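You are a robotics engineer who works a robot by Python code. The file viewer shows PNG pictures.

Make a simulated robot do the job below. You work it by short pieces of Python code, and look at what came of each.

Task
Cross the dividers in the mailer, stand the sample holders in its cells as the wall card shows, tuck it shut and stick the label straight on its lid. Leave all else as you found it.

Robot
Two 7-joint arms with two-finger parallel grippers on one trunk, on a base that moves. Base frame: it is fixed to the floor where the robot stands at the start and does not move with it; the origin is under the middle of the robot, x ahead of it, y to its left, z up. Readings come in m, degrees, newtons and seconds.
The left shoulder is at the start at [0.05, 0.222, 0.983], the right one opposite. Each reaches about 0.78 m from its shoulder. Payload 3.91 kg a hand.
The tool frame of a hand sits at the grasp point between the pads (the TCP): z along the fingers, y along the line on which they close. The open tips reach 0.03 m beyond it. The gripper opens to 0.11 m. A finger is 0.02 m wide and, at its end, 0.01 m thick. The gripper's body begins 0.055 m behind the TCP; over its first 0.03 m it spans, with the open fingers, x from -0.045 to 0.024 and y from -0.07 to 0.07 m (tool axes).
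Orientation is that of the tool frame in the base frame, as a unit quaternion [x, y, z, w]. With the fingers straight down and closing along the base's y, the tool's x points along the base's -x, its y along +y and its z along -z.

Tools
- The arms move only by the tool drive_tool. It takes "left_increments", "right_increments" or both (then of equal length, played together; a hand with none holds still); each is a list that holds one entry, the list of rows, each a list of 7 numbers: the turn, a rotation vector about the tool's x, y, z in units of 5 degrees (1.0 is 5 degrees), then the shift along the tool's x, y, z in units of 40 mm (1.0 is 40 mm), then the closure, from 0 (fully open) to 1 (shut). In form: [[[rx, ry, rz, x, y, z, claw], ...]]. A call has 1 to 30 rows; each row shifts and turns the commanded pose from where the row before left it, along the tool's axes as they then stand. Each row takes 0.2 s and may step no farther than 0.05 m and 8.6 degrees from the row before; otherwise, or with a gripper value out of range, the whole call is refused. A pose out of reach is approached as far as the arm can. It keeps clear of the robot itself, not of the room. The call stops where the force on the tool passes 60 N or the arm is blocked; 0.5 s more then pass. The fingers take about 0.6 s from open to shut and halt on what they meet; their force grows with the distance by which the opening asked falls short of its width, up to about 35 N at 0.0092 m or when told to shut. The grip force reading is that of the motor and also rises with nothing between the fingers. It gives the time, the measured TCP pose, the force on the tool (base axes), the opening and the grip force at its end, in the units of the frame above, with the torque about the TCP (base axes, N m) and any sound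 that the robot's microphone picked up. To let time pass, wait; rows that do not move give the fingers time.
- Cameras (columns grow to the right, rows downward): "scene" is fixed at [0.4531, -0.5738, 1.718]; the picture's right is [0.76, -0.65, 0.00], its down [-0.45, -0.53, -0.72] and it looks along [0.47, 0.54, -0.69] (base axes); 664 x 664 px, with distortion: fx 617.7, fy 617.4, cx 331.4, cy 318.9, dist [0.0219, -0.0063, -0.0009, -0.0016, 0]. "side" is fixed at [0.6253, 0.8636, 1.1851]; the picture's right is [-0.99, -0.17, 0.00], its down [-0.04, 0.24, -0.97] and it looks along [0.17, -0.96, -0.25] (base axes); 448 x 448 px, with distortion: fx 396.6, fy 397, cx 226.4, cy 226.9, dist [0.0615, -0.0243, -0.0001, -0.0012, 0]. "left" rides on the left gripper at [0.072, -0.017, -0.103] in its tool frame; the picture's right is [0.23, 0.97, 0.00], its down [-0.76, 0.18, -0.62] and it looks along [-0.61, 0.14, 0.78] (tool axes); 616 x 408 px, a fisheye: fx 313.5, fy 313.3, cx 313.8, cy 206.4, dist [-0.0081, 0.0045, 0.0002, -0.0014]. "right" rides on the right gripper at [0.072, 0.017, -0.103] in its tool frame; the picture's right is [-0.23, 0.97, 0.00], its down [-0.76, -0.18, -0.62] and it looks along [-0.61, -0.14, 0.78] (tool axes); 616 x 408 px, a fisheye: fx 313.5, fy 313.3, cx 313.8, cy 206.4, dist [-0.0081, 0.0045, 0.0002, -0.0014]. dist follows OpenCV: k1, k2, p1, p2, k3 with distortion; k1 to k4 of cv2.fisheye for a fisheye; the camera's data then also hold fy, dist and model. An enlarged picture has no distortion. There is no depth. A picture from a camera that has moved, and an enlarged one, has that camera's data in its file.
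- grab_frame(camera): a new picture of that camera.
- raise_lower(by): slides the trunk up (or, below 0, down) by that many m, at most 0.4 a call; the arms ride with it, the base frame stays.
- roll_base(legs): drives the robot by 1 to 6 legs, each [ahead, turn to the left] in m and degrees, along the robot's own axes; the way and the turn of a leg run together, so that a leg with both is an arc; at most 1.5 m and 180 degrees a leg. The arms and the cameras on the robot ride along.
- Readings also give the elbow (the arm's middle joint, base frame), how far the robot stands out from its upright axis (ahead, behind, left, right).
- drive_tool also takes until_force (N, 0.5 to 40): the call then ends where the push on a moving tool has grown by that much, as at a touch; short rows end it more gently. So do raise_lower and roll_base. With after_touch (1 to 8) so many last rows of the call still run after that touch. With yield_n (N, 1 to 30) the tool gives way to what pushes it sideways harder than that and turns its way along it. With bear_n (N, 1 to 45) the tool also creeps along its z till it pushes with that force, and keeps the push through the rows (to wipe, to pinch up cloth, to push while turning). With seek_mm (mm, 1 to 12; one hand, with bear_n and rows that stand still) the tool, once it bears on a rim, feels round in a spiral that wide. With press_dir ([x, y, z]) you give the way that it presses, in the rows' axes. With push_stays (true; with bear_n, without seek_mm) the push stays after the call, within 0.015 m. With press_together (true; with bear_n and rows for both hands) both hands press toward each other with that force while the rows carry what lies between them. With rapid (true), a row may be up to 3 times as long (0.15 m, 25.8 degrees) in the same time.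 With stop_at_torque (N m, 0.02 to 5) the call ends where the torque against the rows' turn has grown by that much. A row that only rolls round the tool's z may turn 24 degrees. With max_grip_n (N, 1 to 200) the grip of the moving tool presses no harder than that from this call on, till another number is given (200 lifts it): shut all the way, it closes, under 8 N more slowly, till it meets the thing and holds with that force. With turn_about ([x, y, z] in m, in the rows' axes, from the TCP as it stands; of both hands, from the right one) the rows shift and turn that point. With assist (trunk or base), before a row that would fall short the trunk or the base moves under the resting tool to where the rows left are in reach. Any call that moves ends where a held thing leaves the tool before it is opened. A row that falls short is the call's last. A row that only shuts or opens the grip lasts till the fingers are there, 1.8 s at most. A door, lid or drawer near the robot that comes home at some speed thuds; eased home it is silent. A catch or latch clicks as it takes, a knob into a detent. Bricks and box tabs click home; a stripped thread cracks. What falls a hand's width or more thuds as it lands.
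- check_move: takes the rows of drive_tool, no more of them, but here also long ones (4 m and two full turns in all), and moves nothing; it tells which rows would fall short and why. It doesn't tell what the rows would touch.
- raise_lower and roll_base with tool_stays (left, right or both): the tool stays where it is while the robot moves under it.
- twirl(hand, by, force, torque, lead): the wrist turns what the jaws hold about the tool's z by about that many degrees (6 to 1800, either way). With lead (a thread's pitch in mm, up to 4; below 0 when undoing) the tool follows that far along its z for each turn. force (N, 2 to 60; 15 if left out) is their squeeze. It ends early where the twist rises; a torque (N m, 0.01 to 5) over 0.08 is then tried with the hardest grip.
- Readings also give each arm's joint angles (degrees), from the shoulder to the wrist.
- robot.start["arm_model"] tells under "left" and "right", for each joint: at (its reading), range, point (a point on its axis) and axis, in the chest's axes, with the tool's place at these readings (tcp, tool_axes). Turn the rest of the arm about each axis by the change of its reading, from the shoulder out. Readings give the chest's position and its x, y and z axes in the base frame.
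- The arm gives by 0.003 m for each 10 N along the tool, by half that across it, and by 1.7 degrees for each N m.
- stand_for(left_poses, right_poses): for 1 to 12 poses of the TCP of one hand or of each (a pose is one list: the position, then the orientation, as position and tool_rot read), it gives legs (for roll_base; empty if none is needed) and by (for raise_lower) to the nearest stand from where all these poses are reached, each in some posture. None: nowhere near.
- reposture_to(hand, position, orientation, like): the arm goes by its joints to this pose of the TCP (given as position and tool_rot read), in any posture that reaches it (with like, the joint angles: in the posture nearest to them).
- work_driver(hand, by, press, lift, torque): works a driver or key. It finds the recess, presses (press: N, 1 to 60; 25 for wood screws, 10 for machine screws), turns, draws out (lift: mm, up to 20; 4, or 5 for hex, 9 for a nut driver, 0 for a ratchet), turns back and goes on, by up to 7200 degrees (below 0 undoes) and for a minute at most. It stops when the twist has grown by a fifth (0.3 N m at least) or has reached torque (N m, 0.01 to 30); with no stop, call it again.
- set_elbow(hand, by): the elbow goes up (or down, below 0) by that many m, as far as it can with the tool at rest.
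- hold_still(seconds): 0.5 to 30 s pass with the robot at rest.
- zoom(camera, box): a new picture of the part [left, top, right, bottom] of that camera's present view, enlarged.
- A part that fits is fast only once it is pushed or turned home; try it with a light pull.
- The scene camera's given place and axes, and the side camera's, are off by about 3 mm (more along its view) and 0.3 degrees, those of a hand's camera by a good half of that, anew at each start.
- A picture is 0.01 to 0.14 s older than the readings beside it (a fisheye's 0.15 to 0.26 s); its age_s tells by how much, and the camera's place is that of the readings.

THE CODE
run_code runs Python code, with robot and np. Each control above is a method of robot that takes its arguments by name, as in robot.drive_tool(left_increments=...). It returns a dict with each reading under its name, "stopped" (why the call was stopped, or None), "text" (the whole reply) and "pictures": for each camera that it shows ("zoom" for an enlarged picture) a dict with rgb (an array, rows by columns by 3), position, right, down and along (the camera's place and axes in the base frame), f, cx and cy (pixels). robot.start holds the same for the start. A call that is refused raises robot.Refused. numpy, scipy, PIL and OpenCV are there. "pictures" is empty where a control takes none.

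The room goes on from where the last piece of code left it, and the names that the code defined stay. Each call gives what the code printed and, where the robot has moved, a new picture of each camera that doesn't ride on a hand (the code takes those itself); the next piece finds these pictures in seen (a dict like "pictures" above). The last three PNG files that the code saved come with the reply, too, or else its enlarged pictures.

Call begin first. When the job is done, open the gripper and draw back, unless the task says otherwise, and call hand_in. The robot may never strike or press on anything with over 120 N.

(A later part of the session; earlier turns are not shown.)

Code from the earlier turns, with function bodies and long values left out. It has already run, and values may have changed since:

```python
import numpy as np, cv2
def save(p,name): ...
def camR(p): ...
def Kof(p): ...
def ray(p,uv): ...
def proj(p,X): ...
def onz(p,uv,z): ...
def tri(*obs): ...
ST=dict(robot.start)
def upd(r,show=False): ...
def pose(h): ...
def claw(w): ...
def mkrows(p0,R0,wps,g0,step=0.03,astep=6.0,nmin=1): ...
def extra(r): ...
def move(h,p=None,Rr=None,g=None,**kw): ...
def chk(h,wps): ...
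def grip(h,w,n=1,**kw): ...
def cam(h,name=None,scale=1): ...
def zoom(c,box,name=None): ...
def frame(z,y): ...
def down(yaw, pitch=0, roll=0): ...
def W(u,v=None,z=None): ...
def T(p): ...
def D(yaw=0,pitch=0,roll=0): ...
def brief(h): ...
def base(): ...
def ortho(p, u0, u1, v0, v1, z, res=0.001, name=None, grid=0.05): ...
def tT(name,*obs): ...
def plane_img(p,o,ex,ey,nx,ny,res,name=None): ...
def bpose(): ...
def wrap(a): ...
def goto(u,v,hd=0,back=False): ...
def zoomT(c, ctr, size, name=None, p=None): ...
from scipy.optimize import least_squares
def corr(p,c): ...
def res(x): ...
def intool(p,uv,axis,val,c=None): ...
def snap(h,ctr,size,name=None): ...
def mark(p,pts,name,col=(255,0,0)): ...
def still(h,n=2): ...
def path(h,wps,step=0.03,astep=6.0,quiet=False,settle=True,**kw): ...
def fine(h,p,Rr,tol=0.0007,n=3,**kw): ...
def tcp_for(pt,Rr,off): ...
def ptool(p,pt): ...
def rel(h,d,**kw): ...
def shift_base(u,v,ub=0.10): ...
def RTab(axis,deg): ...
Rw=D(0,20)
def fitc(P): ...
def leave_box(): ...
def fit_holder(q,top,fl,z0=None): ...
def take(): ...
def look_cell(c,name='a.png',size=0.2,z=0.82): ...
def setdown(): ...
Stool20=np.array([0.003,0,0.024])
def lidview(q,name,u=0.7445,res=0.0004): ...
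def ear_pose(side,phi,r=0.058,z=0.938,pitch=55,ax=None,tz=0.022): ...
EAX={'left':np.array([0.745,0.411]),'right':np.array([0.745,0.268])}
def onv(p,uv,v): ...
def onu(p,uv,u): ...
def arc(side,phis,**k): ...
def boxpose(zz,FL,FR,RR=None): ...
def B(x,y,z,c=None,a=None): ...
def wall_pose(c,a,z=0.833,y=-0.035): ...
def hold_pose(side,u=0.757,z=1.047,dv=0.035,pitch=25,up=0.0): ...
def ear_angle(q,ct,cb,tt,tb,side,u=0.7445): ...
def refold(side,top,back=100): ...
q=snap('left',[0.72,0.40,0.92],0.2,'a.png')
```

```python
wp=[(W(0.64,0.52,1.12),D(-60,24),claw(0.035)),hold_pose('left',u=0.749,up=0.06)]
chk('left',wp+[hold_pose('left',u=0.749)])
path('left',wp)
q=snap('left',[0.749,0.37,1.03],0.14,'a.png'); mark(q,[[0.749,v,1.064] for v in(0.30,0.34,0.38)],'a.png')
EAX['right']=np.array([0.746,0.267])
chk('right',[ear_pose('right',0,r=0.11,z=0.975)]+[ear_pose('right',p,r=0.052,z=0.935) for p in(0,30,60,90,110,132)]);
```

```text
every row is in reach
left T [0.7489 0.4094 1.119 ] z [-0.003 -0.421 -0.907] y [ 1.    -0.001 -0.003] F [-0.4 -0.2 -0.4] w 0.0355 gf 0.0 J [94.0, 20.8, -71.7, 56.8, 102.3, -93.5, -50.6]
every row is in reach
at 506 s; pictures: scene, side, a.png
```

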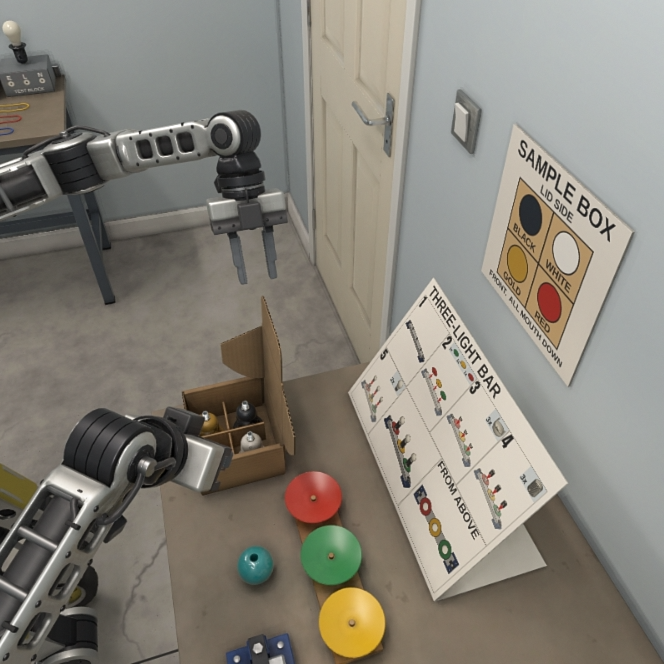

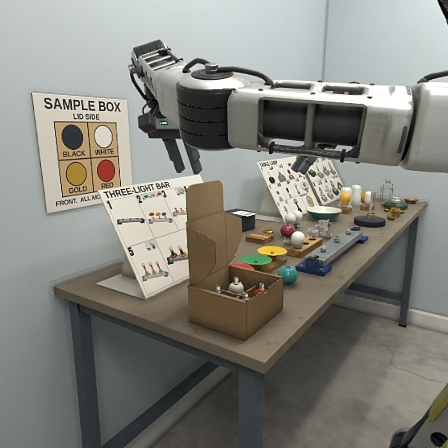

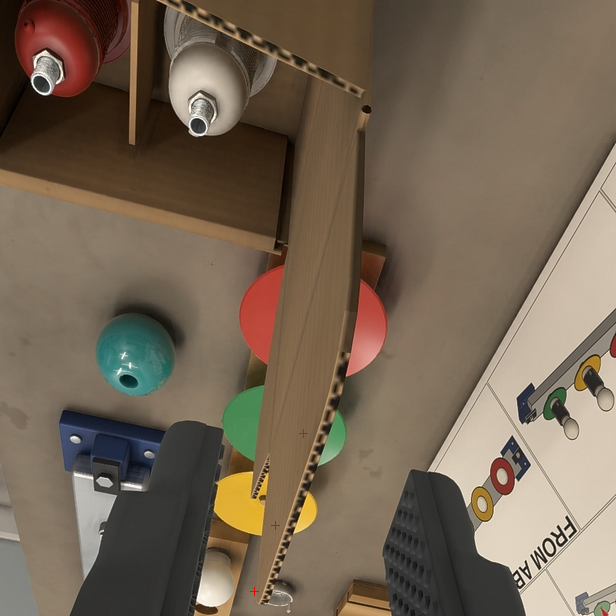

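```python
print(T(onz(q,[(323,440),(296,520),(267,598)],1.064)))
move('left',*hold_pose('left',u=0.752,up=0.03),step=0.01)
move('left',*hold_pose('left',u=0.752),step=0.008,until_force=3)
grip('left',0.008); grip('left',0.0,max_grip_n=35)
move('left',*hold_pose('left',u=0.747),step=0.003,until_force=4)
path('right',[ear_pose('right',0,r=0.11,z=0.975)])
q=snap('right',[0.745,0.22,0.92],0.2,'a.png')
mark(q,[[0.746,0.195,0.955],[0.746,0.195,0.91],[0.746,0.267,0.981],[0.746,0.267,0.849]],'a.png')
```

```text
[[0.754  0.3792 1.064 ]
 [0.7542 0.3445 1.064 ]
 [0.7537 0.2966 1.064 ]]
left T [0.7521 0.3949 1.0929] z [ 0.004 -0.421 -0.907] y [1.    0.    0.004] F [-0.5 -0.8  0.5] w 0.0355 gf 0.1 J [91.2, 19.8, -72.1, 57.9, 100.5, -90.1, -50.0]
left T [0.7512 0.3827 1.064 ] z [ 0.004 -0.421 -0.907] y [1.    0.    0.004] F [-0.9  0.   0.4] w 0.0355 gf 0.1 J [88.0, 19.4, -73.7, 59.5, 99.3, -86.2, -49.6]
left T [0.7511 0.383  1.0656] z [-0.006 -0.419 -0.908] y [ 1.    -0.    -0.006] F [ 0.6  0.7 -0.9] w 0.0086 gf 0.1 J [88.2, 18.9, -73.7, 58.7, 99.5, -86.8, -49.7]
left T [0.751  0.3829 1.0656] z [-0.006 -0.419 -0.908] y [ 1.    -0.    -0.006] F [0.5 0.4 0. ] w 0.0024 gf 35.3 J [88.2, 18.9, -73.7, 58.6, 99.6, -86.9, -49.8]
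left T [0.7487 0.3836 1.0643] z [ 0.001 -0.422 -0.907] y [ 1.    -0.     0.002] F [ 0.3 -0.2  2.4] w 0.0024 gf 35.3 J [87.9, 20.0, -73.5, 60.7, 99.3, -86.3, -49.0]
right T [0.7469 0.1383 0.9876] z [ 0.003  0.82  -0.572] y [-1.     0.003 -0.002] F [0.1 0.  0.5] w 0.0303 gf 0.0 J [66.6, 36.6, -58.5, 55.5, 119.2, -80.9, -80.3]
at 513 s; pictures: scene, side, a.png
```

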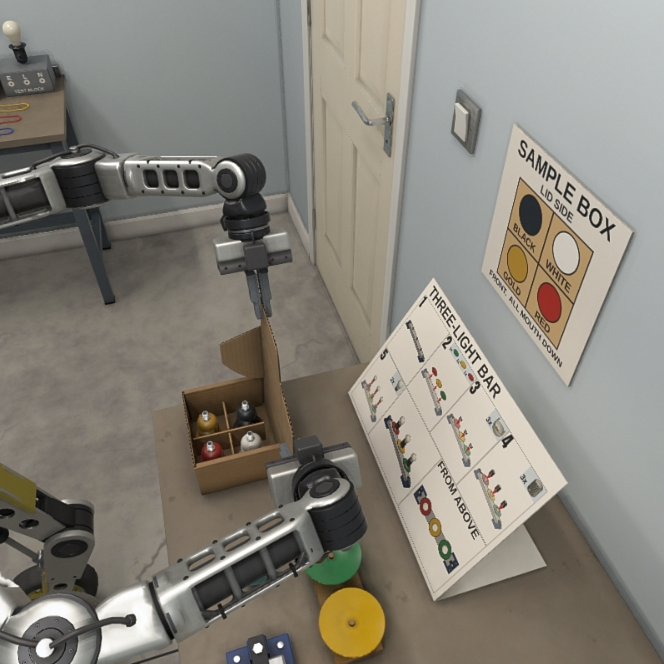

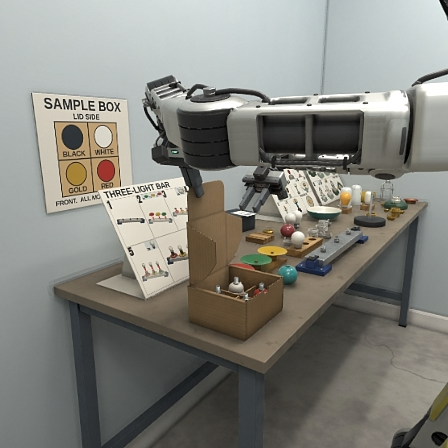

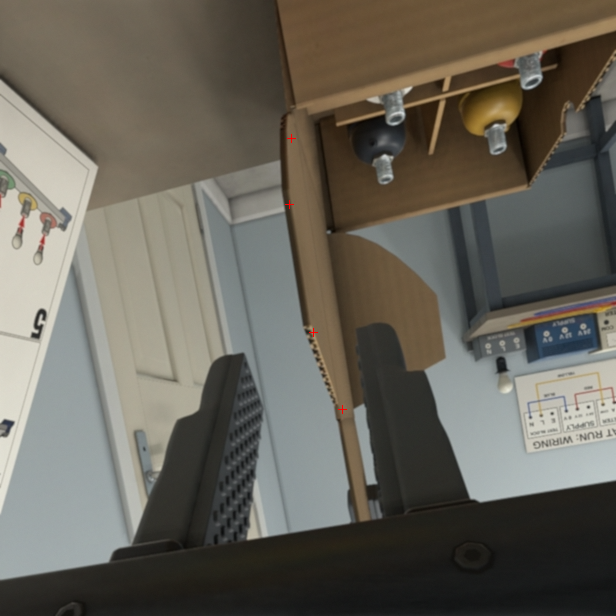

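```python
EAX['right']=np.array([0.7462,0.2665])
path('right',[ear_pose('right',0,r=0.08,z=0.953),ear_pose('right',0,r=0.052,z=0.935)],step=0.008,until_force=3)
grip('right',0.007)
r=path('right',arc('right',range(5,61,5)),until_force=7)
zoom('side',[130,130,330,345],'c.png');
if not r['stopped']:
    r=path('right',arc('right',list(range(65,126,5))+[127]),until_force=7)
    print(T(ST['right_elbow']))
    zoom('side',[130,130,330,345],'b.png');
    if not r['stopped']:
        path('right',arc('right',range(120,99,-5)),until_force=7)
        grip('right',0.07)
q=snap('right',[0.72,0.28,0.92],0.2,'a.png')
```

```text
right T [0.7428 0.197  0.9489] z [ 0.001  0.82  -0.573] y [-1.     0.001  0.001] F [ 0.1 -0.1  0.3] w 0.0303 gf 0.0 J [63.2, 32.0, -61.7, 58.2, 117.6, -72.4, -78.8]
right T [0.7439 0.1972 0.9485] z [ 0.001  0.82  -0.573] y [-1.     0.001  0.001] F [ 0.6 -0.7 -0.2] w 0.0062 gf 0.3 J [63.3, 31.9, -61.7, 57.8, 117.6, -72.6, -78.9]
right T [0.6871 0.2304 0.9485] z [ 0.709  0.41  -0.574] y [-0.501  0.865 -0.002] F [-0.3 -0.3  0.1] w 0.0067 gf 0.2 J [48.8, 44.4, -65.7, 114.9, 27.1, -50.8, 43.4]
right T [0.6903 0.31   0.9471] z [ 0.65  -0.495 -0.577] y [ 0.605  0.796 -0.003] F [-0.6 -1.   0.6] w 0.0067 gf 0.9 J [47.9, -5.3, -64.0, 81.7, -16.4, -112.7, 85.3]
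[0.4546 0.1461 0.989 ]
right T [0.6756 0.2781 0.9483] z [ 0.808 -0.142 -0.572] y [ 0.173  0.985 -0.001] F [ 0.1 -0.8 -0.4] w 0.0063 gf 0.0 J [44.0, 15.0, -65.8, 107.5, -6.9, -96.8, 72.1]
right T [0.676  0.2777 0.9487] z [ 0.809 -0.14  -0.572] y [0.171 0.985 0.001] F [ 0.2  0.4 -0.3] w 0.0695 gf 0.1 J [44.0, 15.1, -65.7, 107.6, -6.8, -96.7, 72.0]
at 527 s; pictures: scene, side, c.png, b.png, a.png
```

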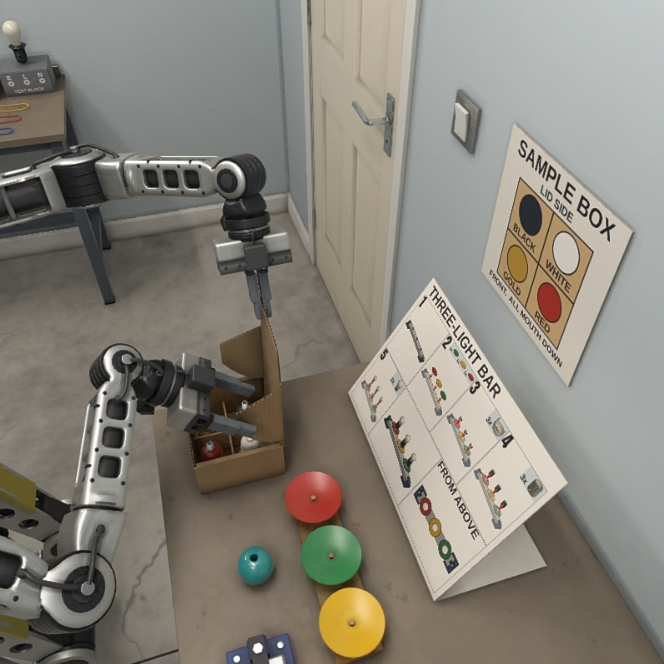

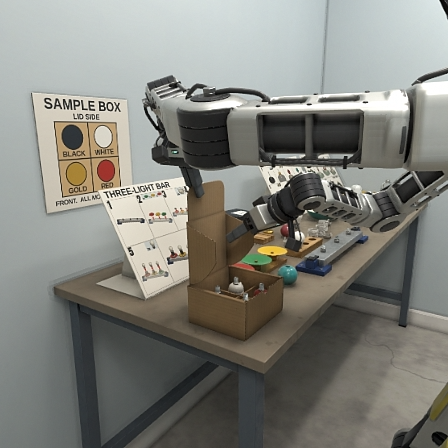

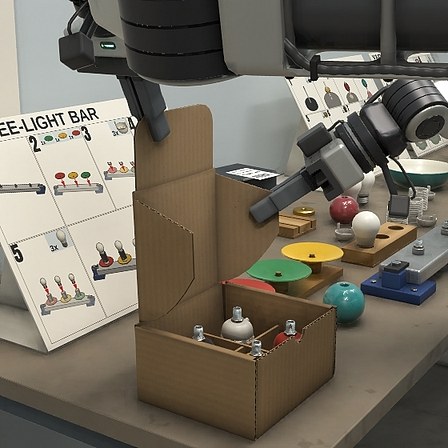

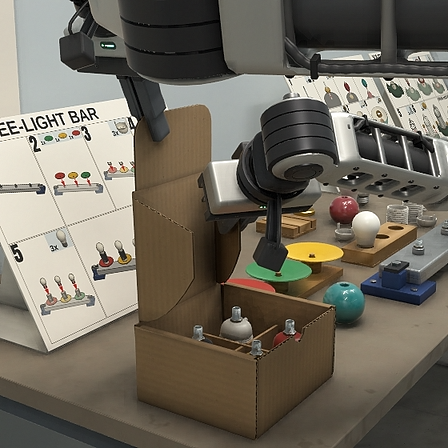

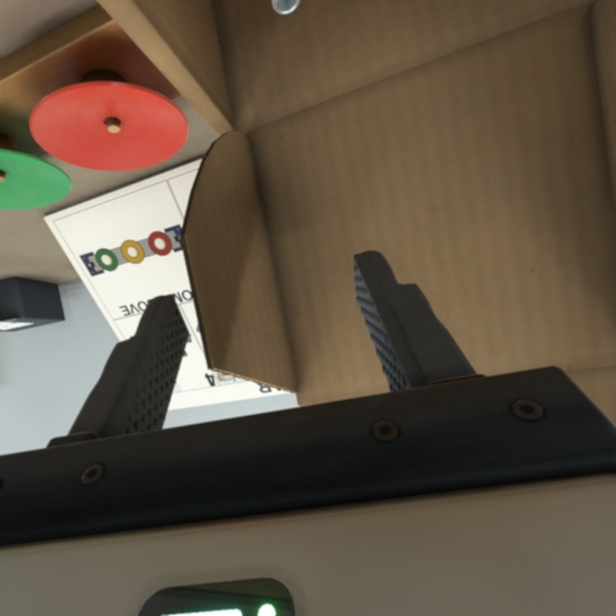

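```python
ear_angle(q,(297,391),(245,132),(209,369),(182,235),'right')
```

```text
crease [0.7445 0.268  0.9779] [0.7445 0.266  0.8423]
angle [81.1239 -0.0012] [ 0.2 -3.9  0.5  3.6]
at 527 s; pictures: none, as the robot has not moved
```

```python
refold('right',134)
q=snap('right',[0.72,0.28,0.92],0.2,'a.png')
```

```text
right T [0.6766 0.278  0.949 ] z [ 0.809 -0.14  -0.572] y [0.171 0.985 0.001] F [-0.6  0.4  0.2] w 0.0203 gf 0.5 J [44.0, 15.1, -65.7, 107.6, -6.8, -96.7, 72.0]
right T [0.6762 0.2778 0.9485] z [ 0.809 -0.14  -0.572] y [0.171 0.985 0.001] F [ 0.6 -0.3 -0.6] w 0.0065 gf 0.4 J [44.0, 15.0, -65.8, 107.5, -6.9, -96.7, 72.1]
right T [0.6961 0.3163 0.9472] z [ 0.586 -0.576 -0.57 ] y [ 0.699  0.715 -0.005] F [-2.  -0.8 -1.3] w 0.0066 gf 0.9 J [49.8, -10.6, -62.5, 72.2, -17.8, -114.6, 89.3]
[0.02, 0.02, 0.01] [0.4564 0.1728 1.0028]
right T [0.6769 0.278  0.9478] z [ 0.81  -0.137 -0.571] y [0.171 0.985 0.006] F [ 0.3 -0.4 -0.8] w 0.0065 gf 0.2 J [43.9, 15.2, -65.5, 107.5, -6.9, -96.3, 72.2]
right T [0.6784 0.2767 0.9476] z [ 0.804 -0.135 -0.579] y [0.171 0.985 0.008] F [ 0.5  0.3 -0.8] w 0.0697 gf 0.0 J [44.0, 15.2, -65.1, 107.5, -6.2, -96.3, 71.9]
at 533 s; pictures: scene, side, a.png
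```

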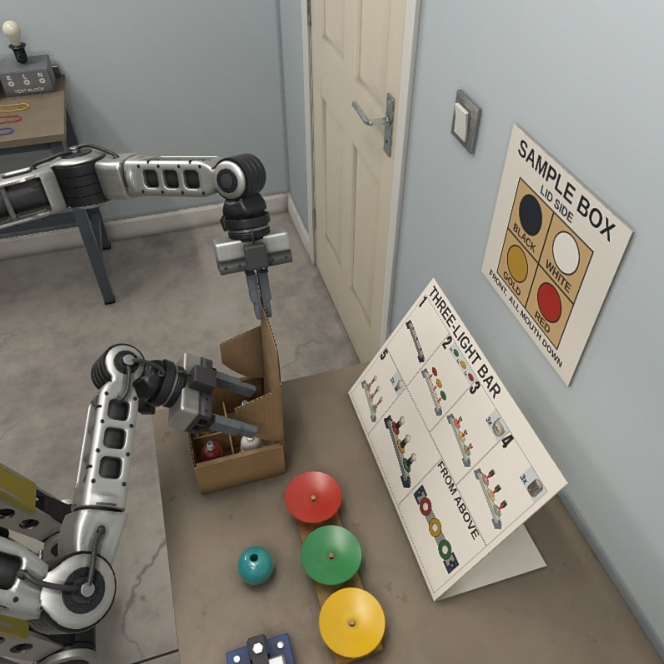

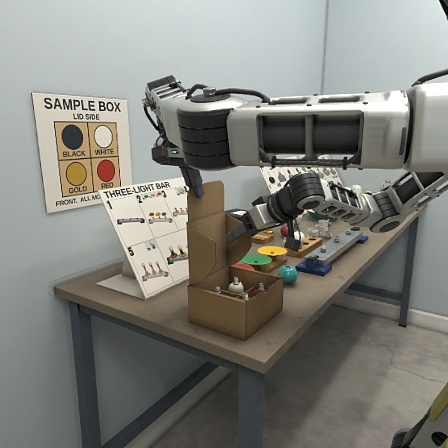

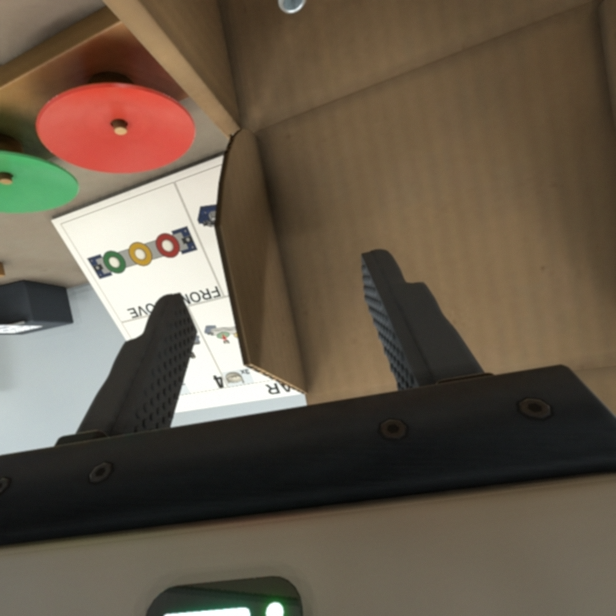

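```python
ear_angle(q,(305,391),(253,131),(246,363),(217,227),'right')
path('right',[ear_pose('right',100,r=0.12,z=0.97),(W(0.595,0.325,0.93),D(0,20),claw(0.11))],step=0.02)
move('right',W(0.615,0.325,0.92),D(0,5),step=0.02)
q=snap('right',[0.67,0.339,0.83],0.24,'a.png')
ortho(q,0.57,0.77,0.24,0.44,0.815,0.00025,'c.png',grid=0.02);
ortho(q,0.57,0.77,0.24,0.44,0.847,0.00025,'b.png',grid=0.02);
```

```text
crease [0.7445 0.2693 0.9775] [0.7445 0.2686 0.8414]
angle [90.0632 -0.001 ] [-0.9 -2.4  1.2  2.3]
right T [0.595  0.3263 0.9303] z [ 0.346  0.004 -0.938] y [-0.005  1.     0.003] F [ 0.7 -0.8  0.1] w 0.1095 gf 0.1 J [40.4, 4.0, -53.4, 106.8, 20.5, -114.5, 59.6]
right T [0.6126 0.3255 0.9213] z [ 0.083 -0.005 -0.997] y [-0.001  1.    -0.005] F [ 0.1  0.2 -0.3] w 0.1095 gf 0.0 J [47.2, 2.1, -50.3, 91.4, 36.2, -115.6, 58.1]
at 537 s; pictures: scene, side, a.png, c.png, b.png
```

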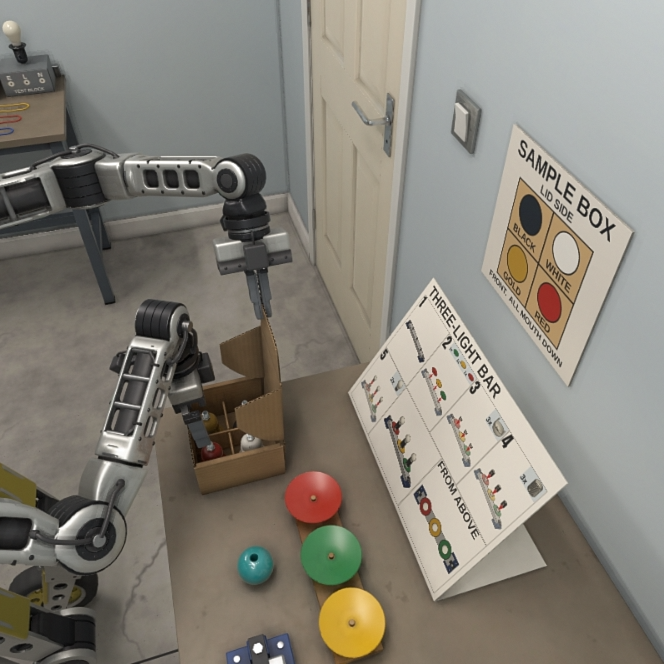

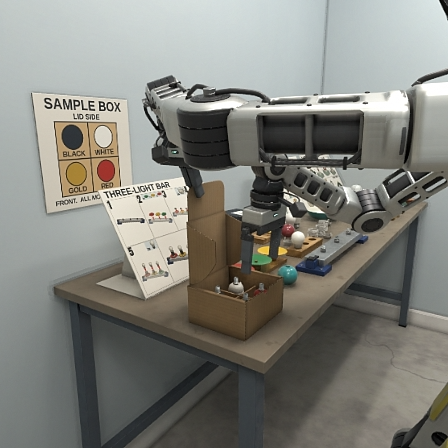

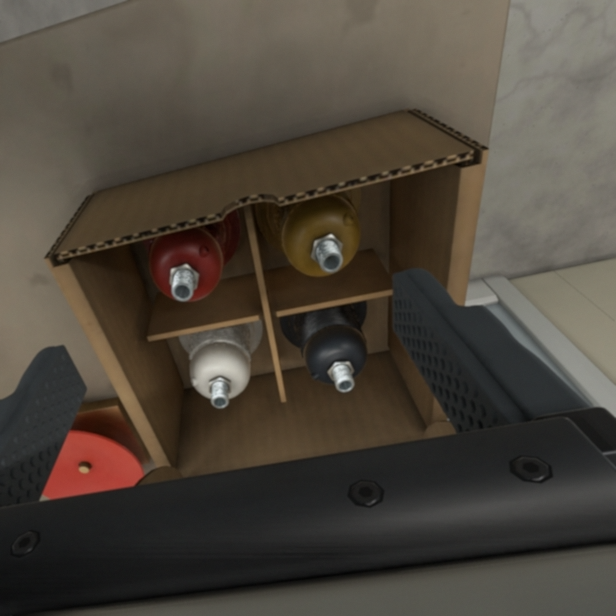

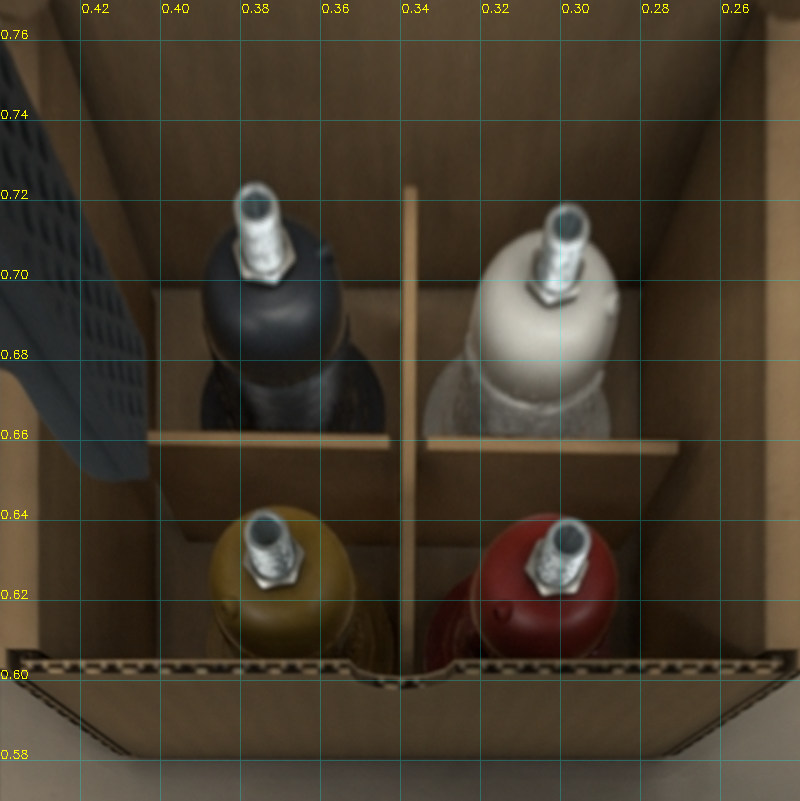

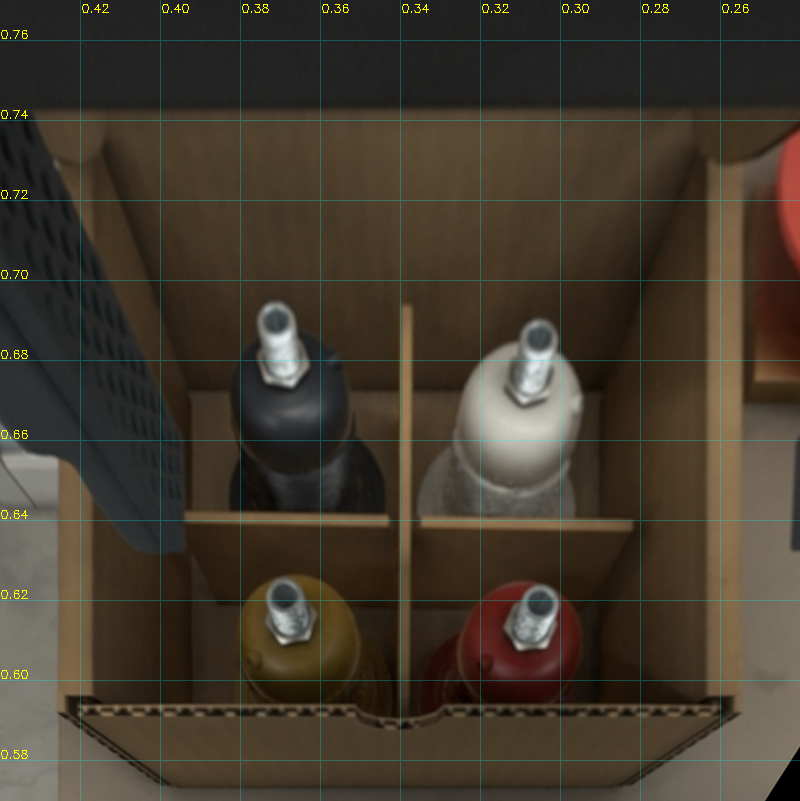

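```python
Rp=D(0,25)
tip=np.array([0.6435,0.3378,0.809])
move('right',tcp_for(tip+[-0.012,0,0.05],Rp,[0,0,0.03]),Rp,claw(0.011),step=0.015)
move('right',tcp_for(tip+[-0.002,0,0.012],Rp,[0,0,0.03]),Rp,step=0.008,until_force=2)
q=snap('right',[0.645,0.338,0.815],0.1,'a.png'); mark(q,[[0.64,0.3378,0.815],[0.6595,0.3375,0.815],[0.70,0.3373,0.815]],'a.png')
zoom('scene',[180,365,290,475],'b.png');
```

```text
right T [0.6196 0.3371 0.8854] z [ 0.424 -0.004 -0.906] y [ 0.003  1.    -0.002] F [-0.6 -0.3 -0.8] w 0.0111 gf 0.0 J [44.4, 7.7, -64.3, 99.3, 20.9, -100.5, 66.5]
right T [0.6287 0.3371 0.848 ] z [ 0.422 -0.004 -0.906] y [ 0.004  1.    -0.003] F [ 0.9 -0.8  0.1] w 0.0111 gf 0.0 J [42.2, 7.8, -65.7, 93.9, 18.8, -94.0, 65.8]
at 540 s; pictures: scene, side, a.png, b.png
```

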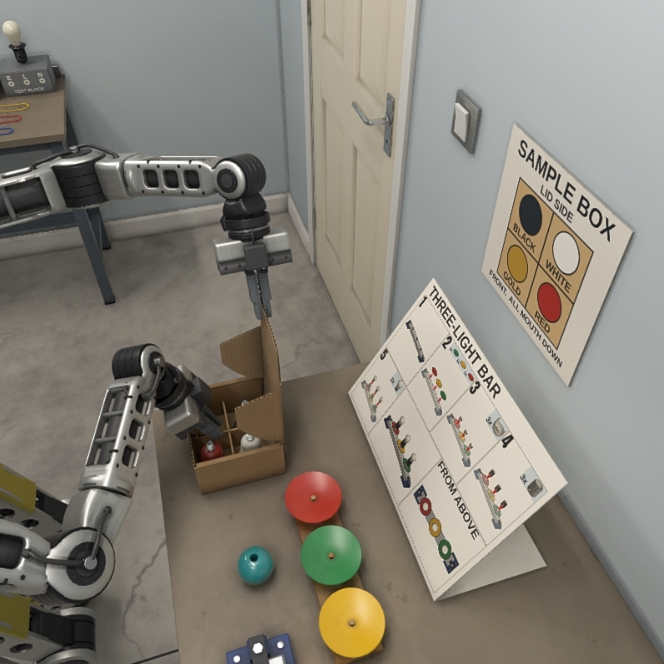

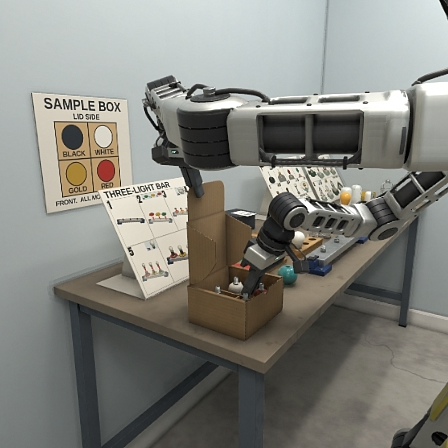

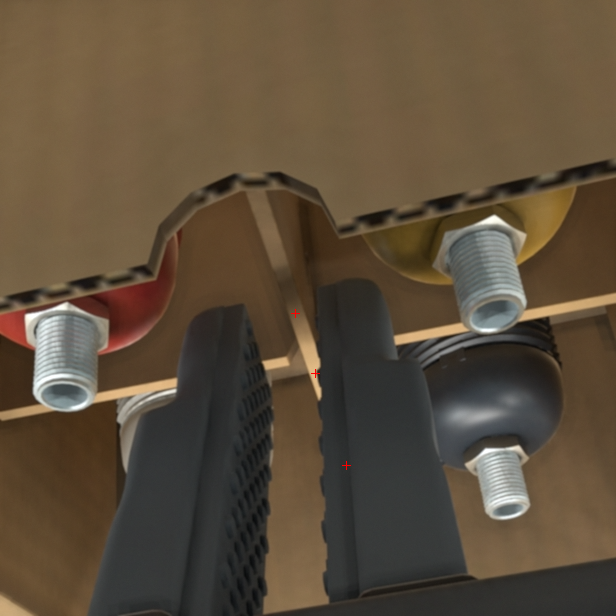

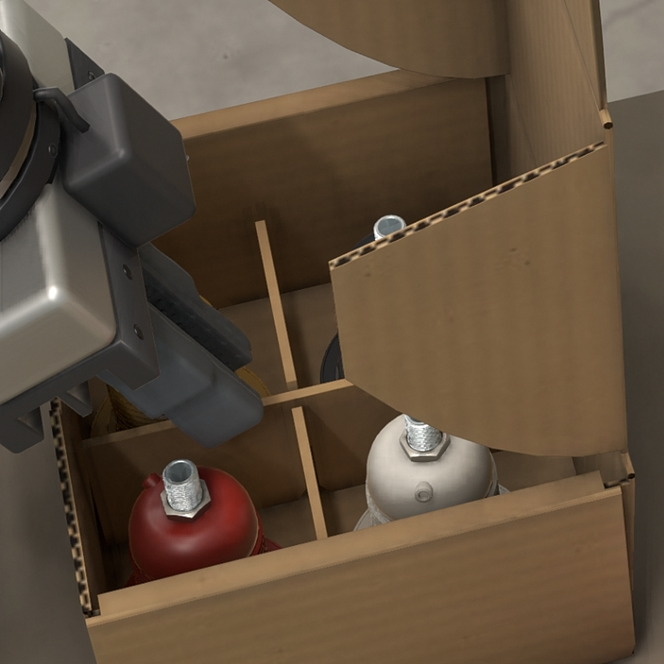

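```python
move('right',tcp_for(tip+[0.001,-0.0003,-0.001],Rp,[0,0,0.03]),Rp,step=0.004,until_force=2)
grip('right',0.0,max_grip_n=25)
zoom('scene',[180,365,290,475],'a.png');
rel('right',[0.0105,0.0025,0.0005],step=0.002,until_force=2.5)
zoom('scene',[180,365,290,475],'b.png');
q=snap('right',[0.655,0.338,0.815],0.13,'c.png')
```

```text
right T [0.6316 0.338  0.8346] z [ 0.425  0.001 -0.905] y [0.001 1.    0.001] F [0.  0.2 0.3] w 0.0111 gf 0.1 J [42.3, 8.1, -67.0, 91.9, 18.9, -91.1, 66.1]
right T [0.6312 0.3382 0.8344] z [ 0.425  0.001 -0.905] y [0.001 1.    0.001] F [-1.3 -0.3 -0.2] w 0.0022 gf 20.0 J [42.2, 8.1, -67.0, 92.0, 18.9, -91.0, 66.1]
right T [0.6431 0.3397 0.8356] z [ 0.425  0.001 -0.905] y [0.001 1.    0.001] F [ 0.5 -0.1  0.8] w 0.002 gf 22.0 J [43.2, 7.1, -66.4, 89.3, 19.4, -89.9, 65.0]
at 543 s; pictures: scene, side, a.png, b.png, c.png
```

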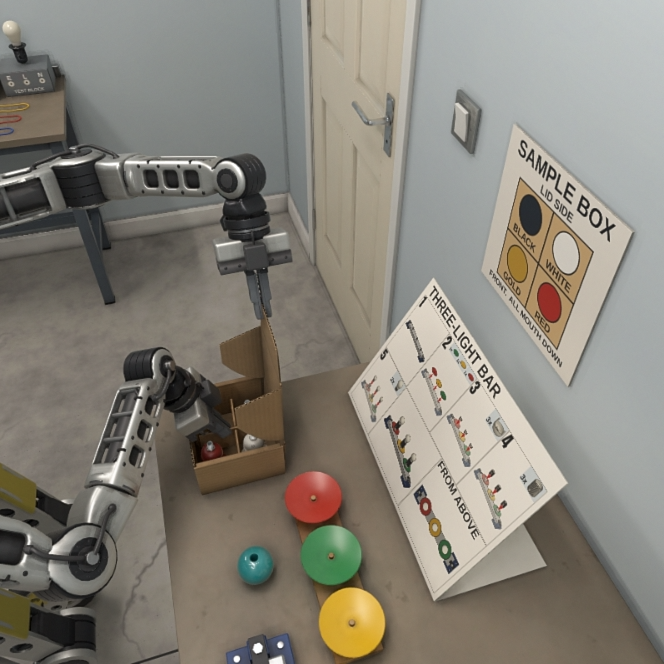

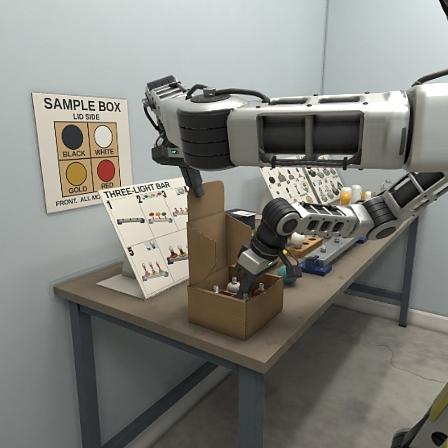

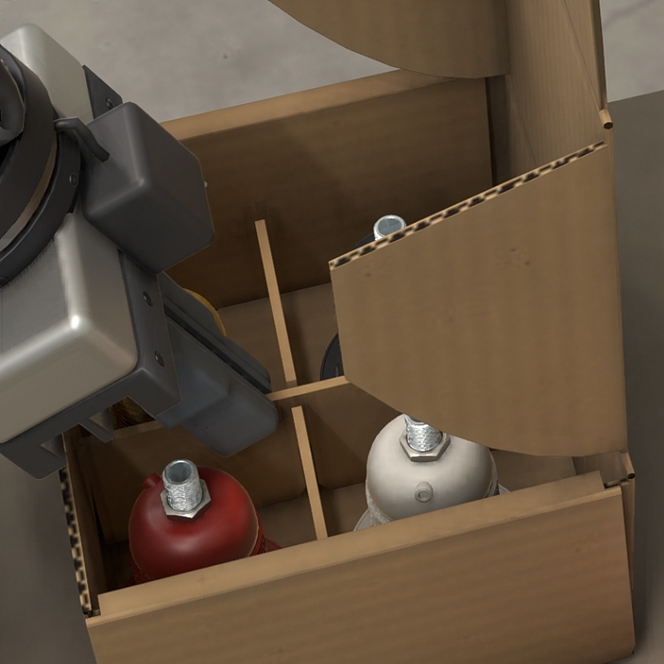

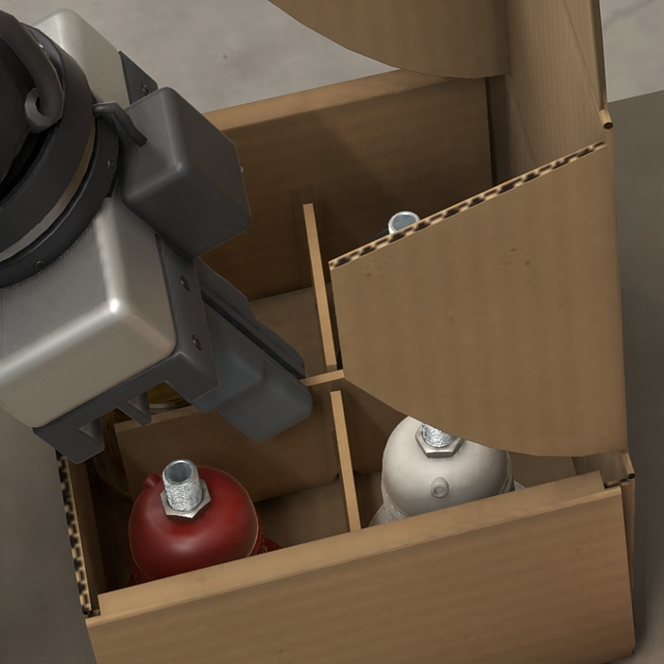

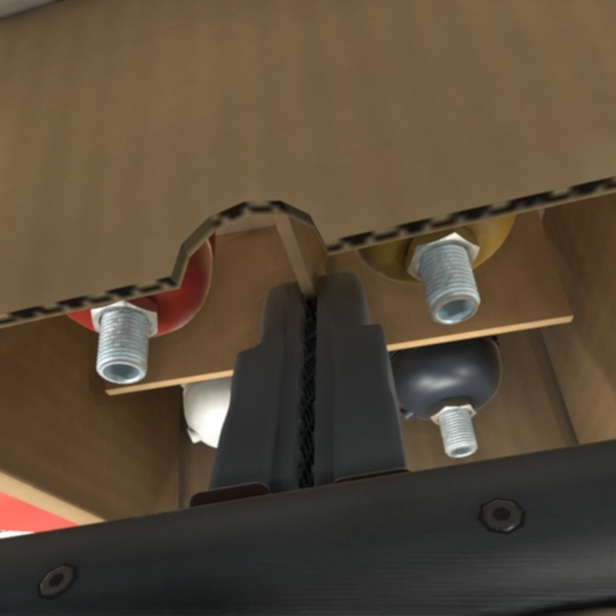

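```python
tops=T(onz(q,[(122,372),(455,309)],0.837)); print(tops, T(onz(q,[(106,393),(573,319)],0.815)))
grip('right',0.009)
rel('right',[-0.008,0,0.04],step=0.008)
def nudge(top,tgt,name):
    S=np.array([top[0],top[1],0.832])
    move('right',tcp_for(S+[-0.006,0,0.022],Rw,Stool20),Rw,claw(0.024),step=0.012)
    move('right',tcp_for(S,Rw,Stool20),Rw,step=0.006,until_force=2)
    grip('right',0.015); grip('right',0.0,max_grip_n=30)
    rel('right',[tgt[0]-top[0],tgt[1]-top[1],0.002],step=0.003,until_force=2.5)
    rel('right',[0,0,-0.004],step=0.002,until_force=1.5)
    zoom('scene',[180,365,290,475],name)
    grip('right',0.022)
    rel('right',[-0.004,0,0.03],step=0.008)
nudge(tops[0],[0.6385,0.307],'a.png')
```

```text
[[0.6244 0.3034 0.837 ]
 [0.6259 0.3712 0.837 ]] [[0.6649 0.2745 0.815 ]
 [0.6743 0.4078 0.815 ]]
right T [0.643  0.3398 0.8359] z [ 0.425  0.001 -0.905] y [0.001 1.    0.001] F [-0.8 -0.6 -0.3] w 0.008 gf 0.1 J [43.2, 7.1, -66.4, 89.3, 19.4, -90.0, 65.0]
right T [0.6365 0.341  0.8758] z [ 0.429  0.003 -0.903] y [-0.003  1.     0.001] F [-0.8  0.2  0. ] w 0.008 gf 0.1 J [45.1, 7.0, -64.2, 94.9, 21.2, -96.9, 65.1]
right T [0.6111 0.3015 0.8779] z [ 0.341  0.006 -0.94 ] y [-0.006  1.     0.004] F [ 0.2 -0.4  0.2] w 0.0238 gf 0.0 J [42.4, 13.1, -60.7, 103.3, 26.7, -101.9, 63.7]
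right T [0.6193 0.3038 0.8538] z [ 0.341 -0.    -0.94 ] y [0.005 1.    0.001] F [ 0.8  0.5 -0.3] w 0.0238 gf 0.1 J [41.8, 13.0, -62.5, 98.9, 25.6, -97.3, 63.8]
right T [0.6191 0.3038 0.854 ] z [ 0.341 -0.    -0.94 ] y [0.005 1.    0.001] F [ 0.3  0.  -0.9] w 0.0169 gf 0.0 J [41.8, 13.1, -62.5, 99.0, 25.5, -97.3, 63.8]
right T [0.6204 0.3046 0.856 ] z [ 0.339 -0.004 -0.941] y [ 0.004  1.    -0.003] F [ 0.4 -0.4  3.1] w 0.0082 gf 27.0 J [42.0, 12.9, -62.4, 98.7, 25.6, -97.6, 63.6]
STOPPED: stopped in row 2 (right hand): the force on the tool changed by as much as was asked; the commanded pose now lies on the row's line, as far along as the tool got
right T [0.6198 0.3045 0.8559] z [ 0.34  -0.007 -0.941] y [ 0.006  1.    -0.005] F [0.1 0.2 0.3] w 0.0082 gf 27.6 J [42.0, 12.8, -62.5, 98.9, 25.5, -97.8, 63.7]
STOPPED: stopped in row 2 (right hand): the force on the tool changed by as much as was asked; the commanded pose now lies on the row's line, as far along as the tool got
right T [0.6201 0.305  0.856 ] z [ 0.341 -0.006 -0.94 ] y [ 0.006  1.    -0.004] F [ 0.6  0.5 -0.8] w 0.0082 gf 27.0 J [42.0, 12.7, -62.5, 98.8, 25.4, -97.8, 63.7]
right T [0.6201 0.3049 0.856 ] z [ 0.341 -0.006 -0.94 ] y [ 0.006  1.    -0.004] F [ 0.4  0.1 -0.3] w 0.022 gf 0.1 J [42.0, 12.7, -62.5, 98.8, 25.4, -97.8, 63.7]
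right T [0.6135 0.3051 0.8863] z [ 0.341 -0.006 -0.94 ] y [ 0.006  1.    -0.004] F [0.1 0.  0.1] w 0.022 gf 0.1 J [43.7, 12.3, -60.6, 102.6, 27.2, -103.1, 64.1]
at 553 s; pictures: scene, side, a.png
```

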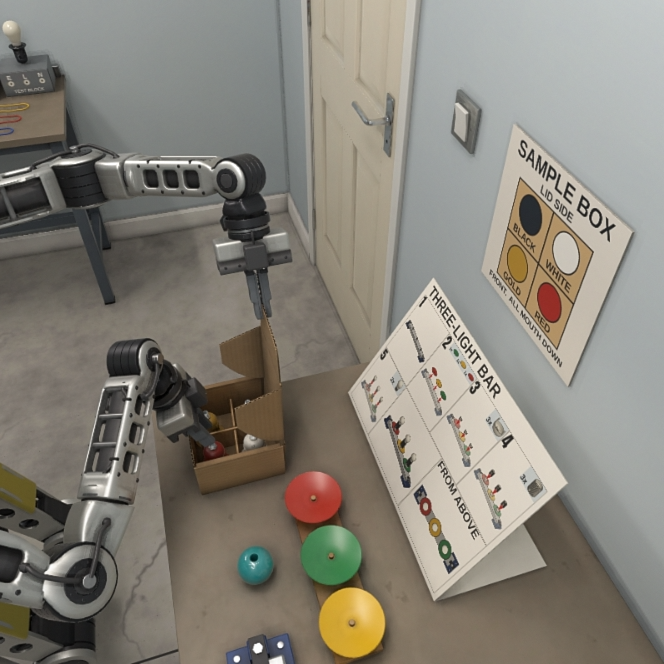

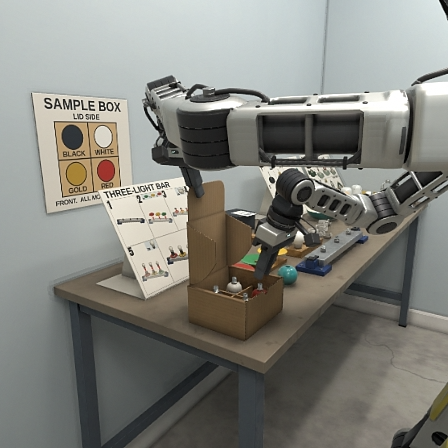

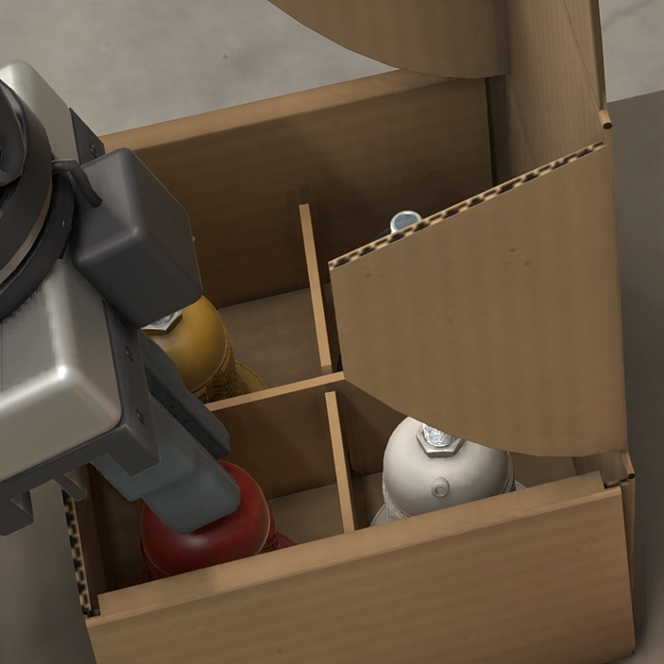

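```python
q=snap('right',[0.645,0.338,0.82],0.15,'c.png')
def nudge(top,tgt,name):
    S=np.array([top[0],top[1],0.833])
    move('right',tcp_for(S+[-0.006,0,0.022],Rw,Stool20),Rw,claw(0.024),step=0.012,quiet=True)
    move('right',tcp_for(S,Rw,Stool20),Rw,step=0.006,until_force=2)
    grip('right',0.015); grip('right',0.0,max_grip_n=30)
    rel('right',[0,0,0.004],step=0.002)
    rel('right',[tgt[0]-top[0],tgt[1]-top[1],0.0],step=0.003)
    rel('right',[0,0,-0.007],step=0.002,until_force=1.8)
    grip('right',0.022)
    rel('right',[-0.004,0,0.03],step=0.008)
    zoom('scene',[180,365,290,475],name)
nudge([0.6255,0.3048],[0.6355,0.307],'a.png')
nudge(tops[1],[0.6395,0.3728],'b.png')
move('right',W(0.615,0.325,0.92),D(0,5),0.0,step=0.02)
q=snap('right',[0.67,0.339,0.83],0.24)
ortho(q,0.57,0.77,0.24,0.44,0.815,0.00025,'c.png',grid=0.02);
```

```text
right T [0.6205 0.3056 0.8548] z [ 0.342  0.003 -0.94 ] y [-0.001  1.     0.003] F [0.9 0.1 0.2] w 0.0244 gf 0.1 J [41.5, 12.6, -62.0, 98.7, 25.1, -97.4, 63.1]
right T [0.6197 0.3065 0.8563] z [ 0.341 -0.004 -0.94 ] y [ 0.002  1.    -0.003] F [-0.7  0.7  0.9] w 0.0156 gf 0.0 J [41.7, 12.4, -62.0, 98.6, 25.1, -97.8, 63.1]
right T [0.6196 0.3065 0.8563] z [ 0.341 -0.004 -0.94 ] y [ 0.002  1.    -0.003] F [0.4 0.6 3. ] w 0.0081 gf 27.0 J [41.7, 12.4, -62.0, 98.6, 25.0, -97.8, 63.1]
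right T [0.6195 0.3063 0.8608] z [ 0.341 -0.003 -0.94 ] y [-0.     1.    -0.004] F [ 0.   0.4 -0.2] w 0.0081 gf 27.1 J [42.0, 12.2, -61.7, 98.9, 25.3, -98.5, 63.1]
right T [0.6308 0.3085 0.8589] z [ 0.336 -0.005 -0.942] y [ 0.002  1.    -0.004] F [ 1.1 -0.7 -0.7] w 0.0081 gf 27.3 J [43.0, 11.2, -61.3, 95.9, 25.8, -97.5, 61.8]
STOPPED: stopped in row 4 (right hand): the force on the tool changed by as much as was asked; the commanded pose now lies on the row's line, as far along as the tool got
right T [0.631  0.3098 0.8561] z [ 0.338 -0.004 -0.941] y [ 0.002  1.    -0.004] F [-0.3 -0.3  0.7] w 0.0081 gf 27.8 J [42.6, 11.2, -61.4, 95.7, 25.5, -97.0, 61.8]
right T [0.6302 0.3084 0.8562] z [ 0.338 -0.004 -0.941] y [ 0.002  1.    -0.004] F [0.7 0.6 0.6] w 0.0222 gf 0.1 J [42.6, 11.4, -61.4, 95.9, 25.5, -97.0, 61.8]
right T [0.6265 0.308  0.8852] z [ 0.338 -0.004 -0.941] y [ 0.002  1.    -0.004] F [-0.3 -0.3  0.2] w 0.0222 gf 0.1 J [44.3, 10.9, -59.6, 99.2, 27.1, -102.0, 62.1]
right T [0.6192 0.3707 0.8575] z [ 0.347 -0.001 -0.938] y [0.002 1.    0.   ] F [ 0.2  0.1 -0.1] w 0.0242 gf 0.1 J [43.4, 1.2, -64.2, 89.0, 21.5, -97.8, 65.2]
right T [0.6183 0.3709 0.8569] z [ 0.347 -0.001 -0.938] y [0.002 1.    0.   ] F [-0.2 -0.2  0.5] w 0.0163 gf 0.0 J [43.3, 1.2, -64.3, 89.2, 21.5, -97.9, 65.3]
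right T [0.6184 0.3709 0.8569] z [ 0.347 -0.001 -0.938] y [0.002 1.    0.   ] F [ 0.4 -0.2  0.2] w 0.0083 gf 27.7 J [43.3, 1.2, -64.3, 89.2, 21.5, -97.9, 65.3]
right T [0.6197 0.3719 0.8609] z [ 0.346  0.001 -0.938] y [0.001 1.    0.002] F [ 0.1  0.3 -0.3] w 0.0083 gf 27.7 J [43.6, 1.1, -64.0, 89.5, 21.7, -98.3, 65.2]
right T [0.632  0.3721 0.8609] z [ 0.346  0.001 -0.938] y [0.001 1.    0.002] F [-0.5 -0.4 -0.9] w 0.0083 gf 28.0 J [44.8, 0.3, -63.2, 86.2, 22.2, -96.9, 63.8]
STOPPED: stopped in row 4 (right hand): the force on the tool changed by as much as was asked; the commanded pose now lies on the row's line, as far along as the tool got
right T [0.6323 0.3711 0.8576] z [ 0.346  0.001 -0.938] y [0.001 1.    0.002] F [ 0.2 -0.4  0. ] w 0.0083 gf 27.8 J [44.4, 0.5, -63.4, 86.1, 21.9, -96.4, 63.7]
right T [0.6327 0.3725 0.8576] z [ 0.347 -0.001 -0.938] y [0.002 1.    0.   ] F [0.6 0.1 0.6] w 0.022 gf 0.0 J [44.4, 0.3, -63.4, 85.9, 21.9, -96.3, 63.7]
right T [0.6293 0.3706 0.8873] z [ 0.346  0.001 -0.938] y [0.001 1.    0.002] F [0.6 0.1 0.5] w 0.022 gf 0.0 J [46.1, 0.1, -61.5, 89.6, 23.2, -101.3, 63.8]
right T [0.6142 0.3254 0.9217] z [ 0.082  0.001 -0.997] y [-0.003  1.     0.001] F [-0.1 -0.  -0.6] w 0.1097 gf 0.2 J [51.4, 5.0, -55.7, 91.4, 43.3, -112.1, 62.6]
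at 574 s; pictures: scene, side, a.png, b.png, c.png
```

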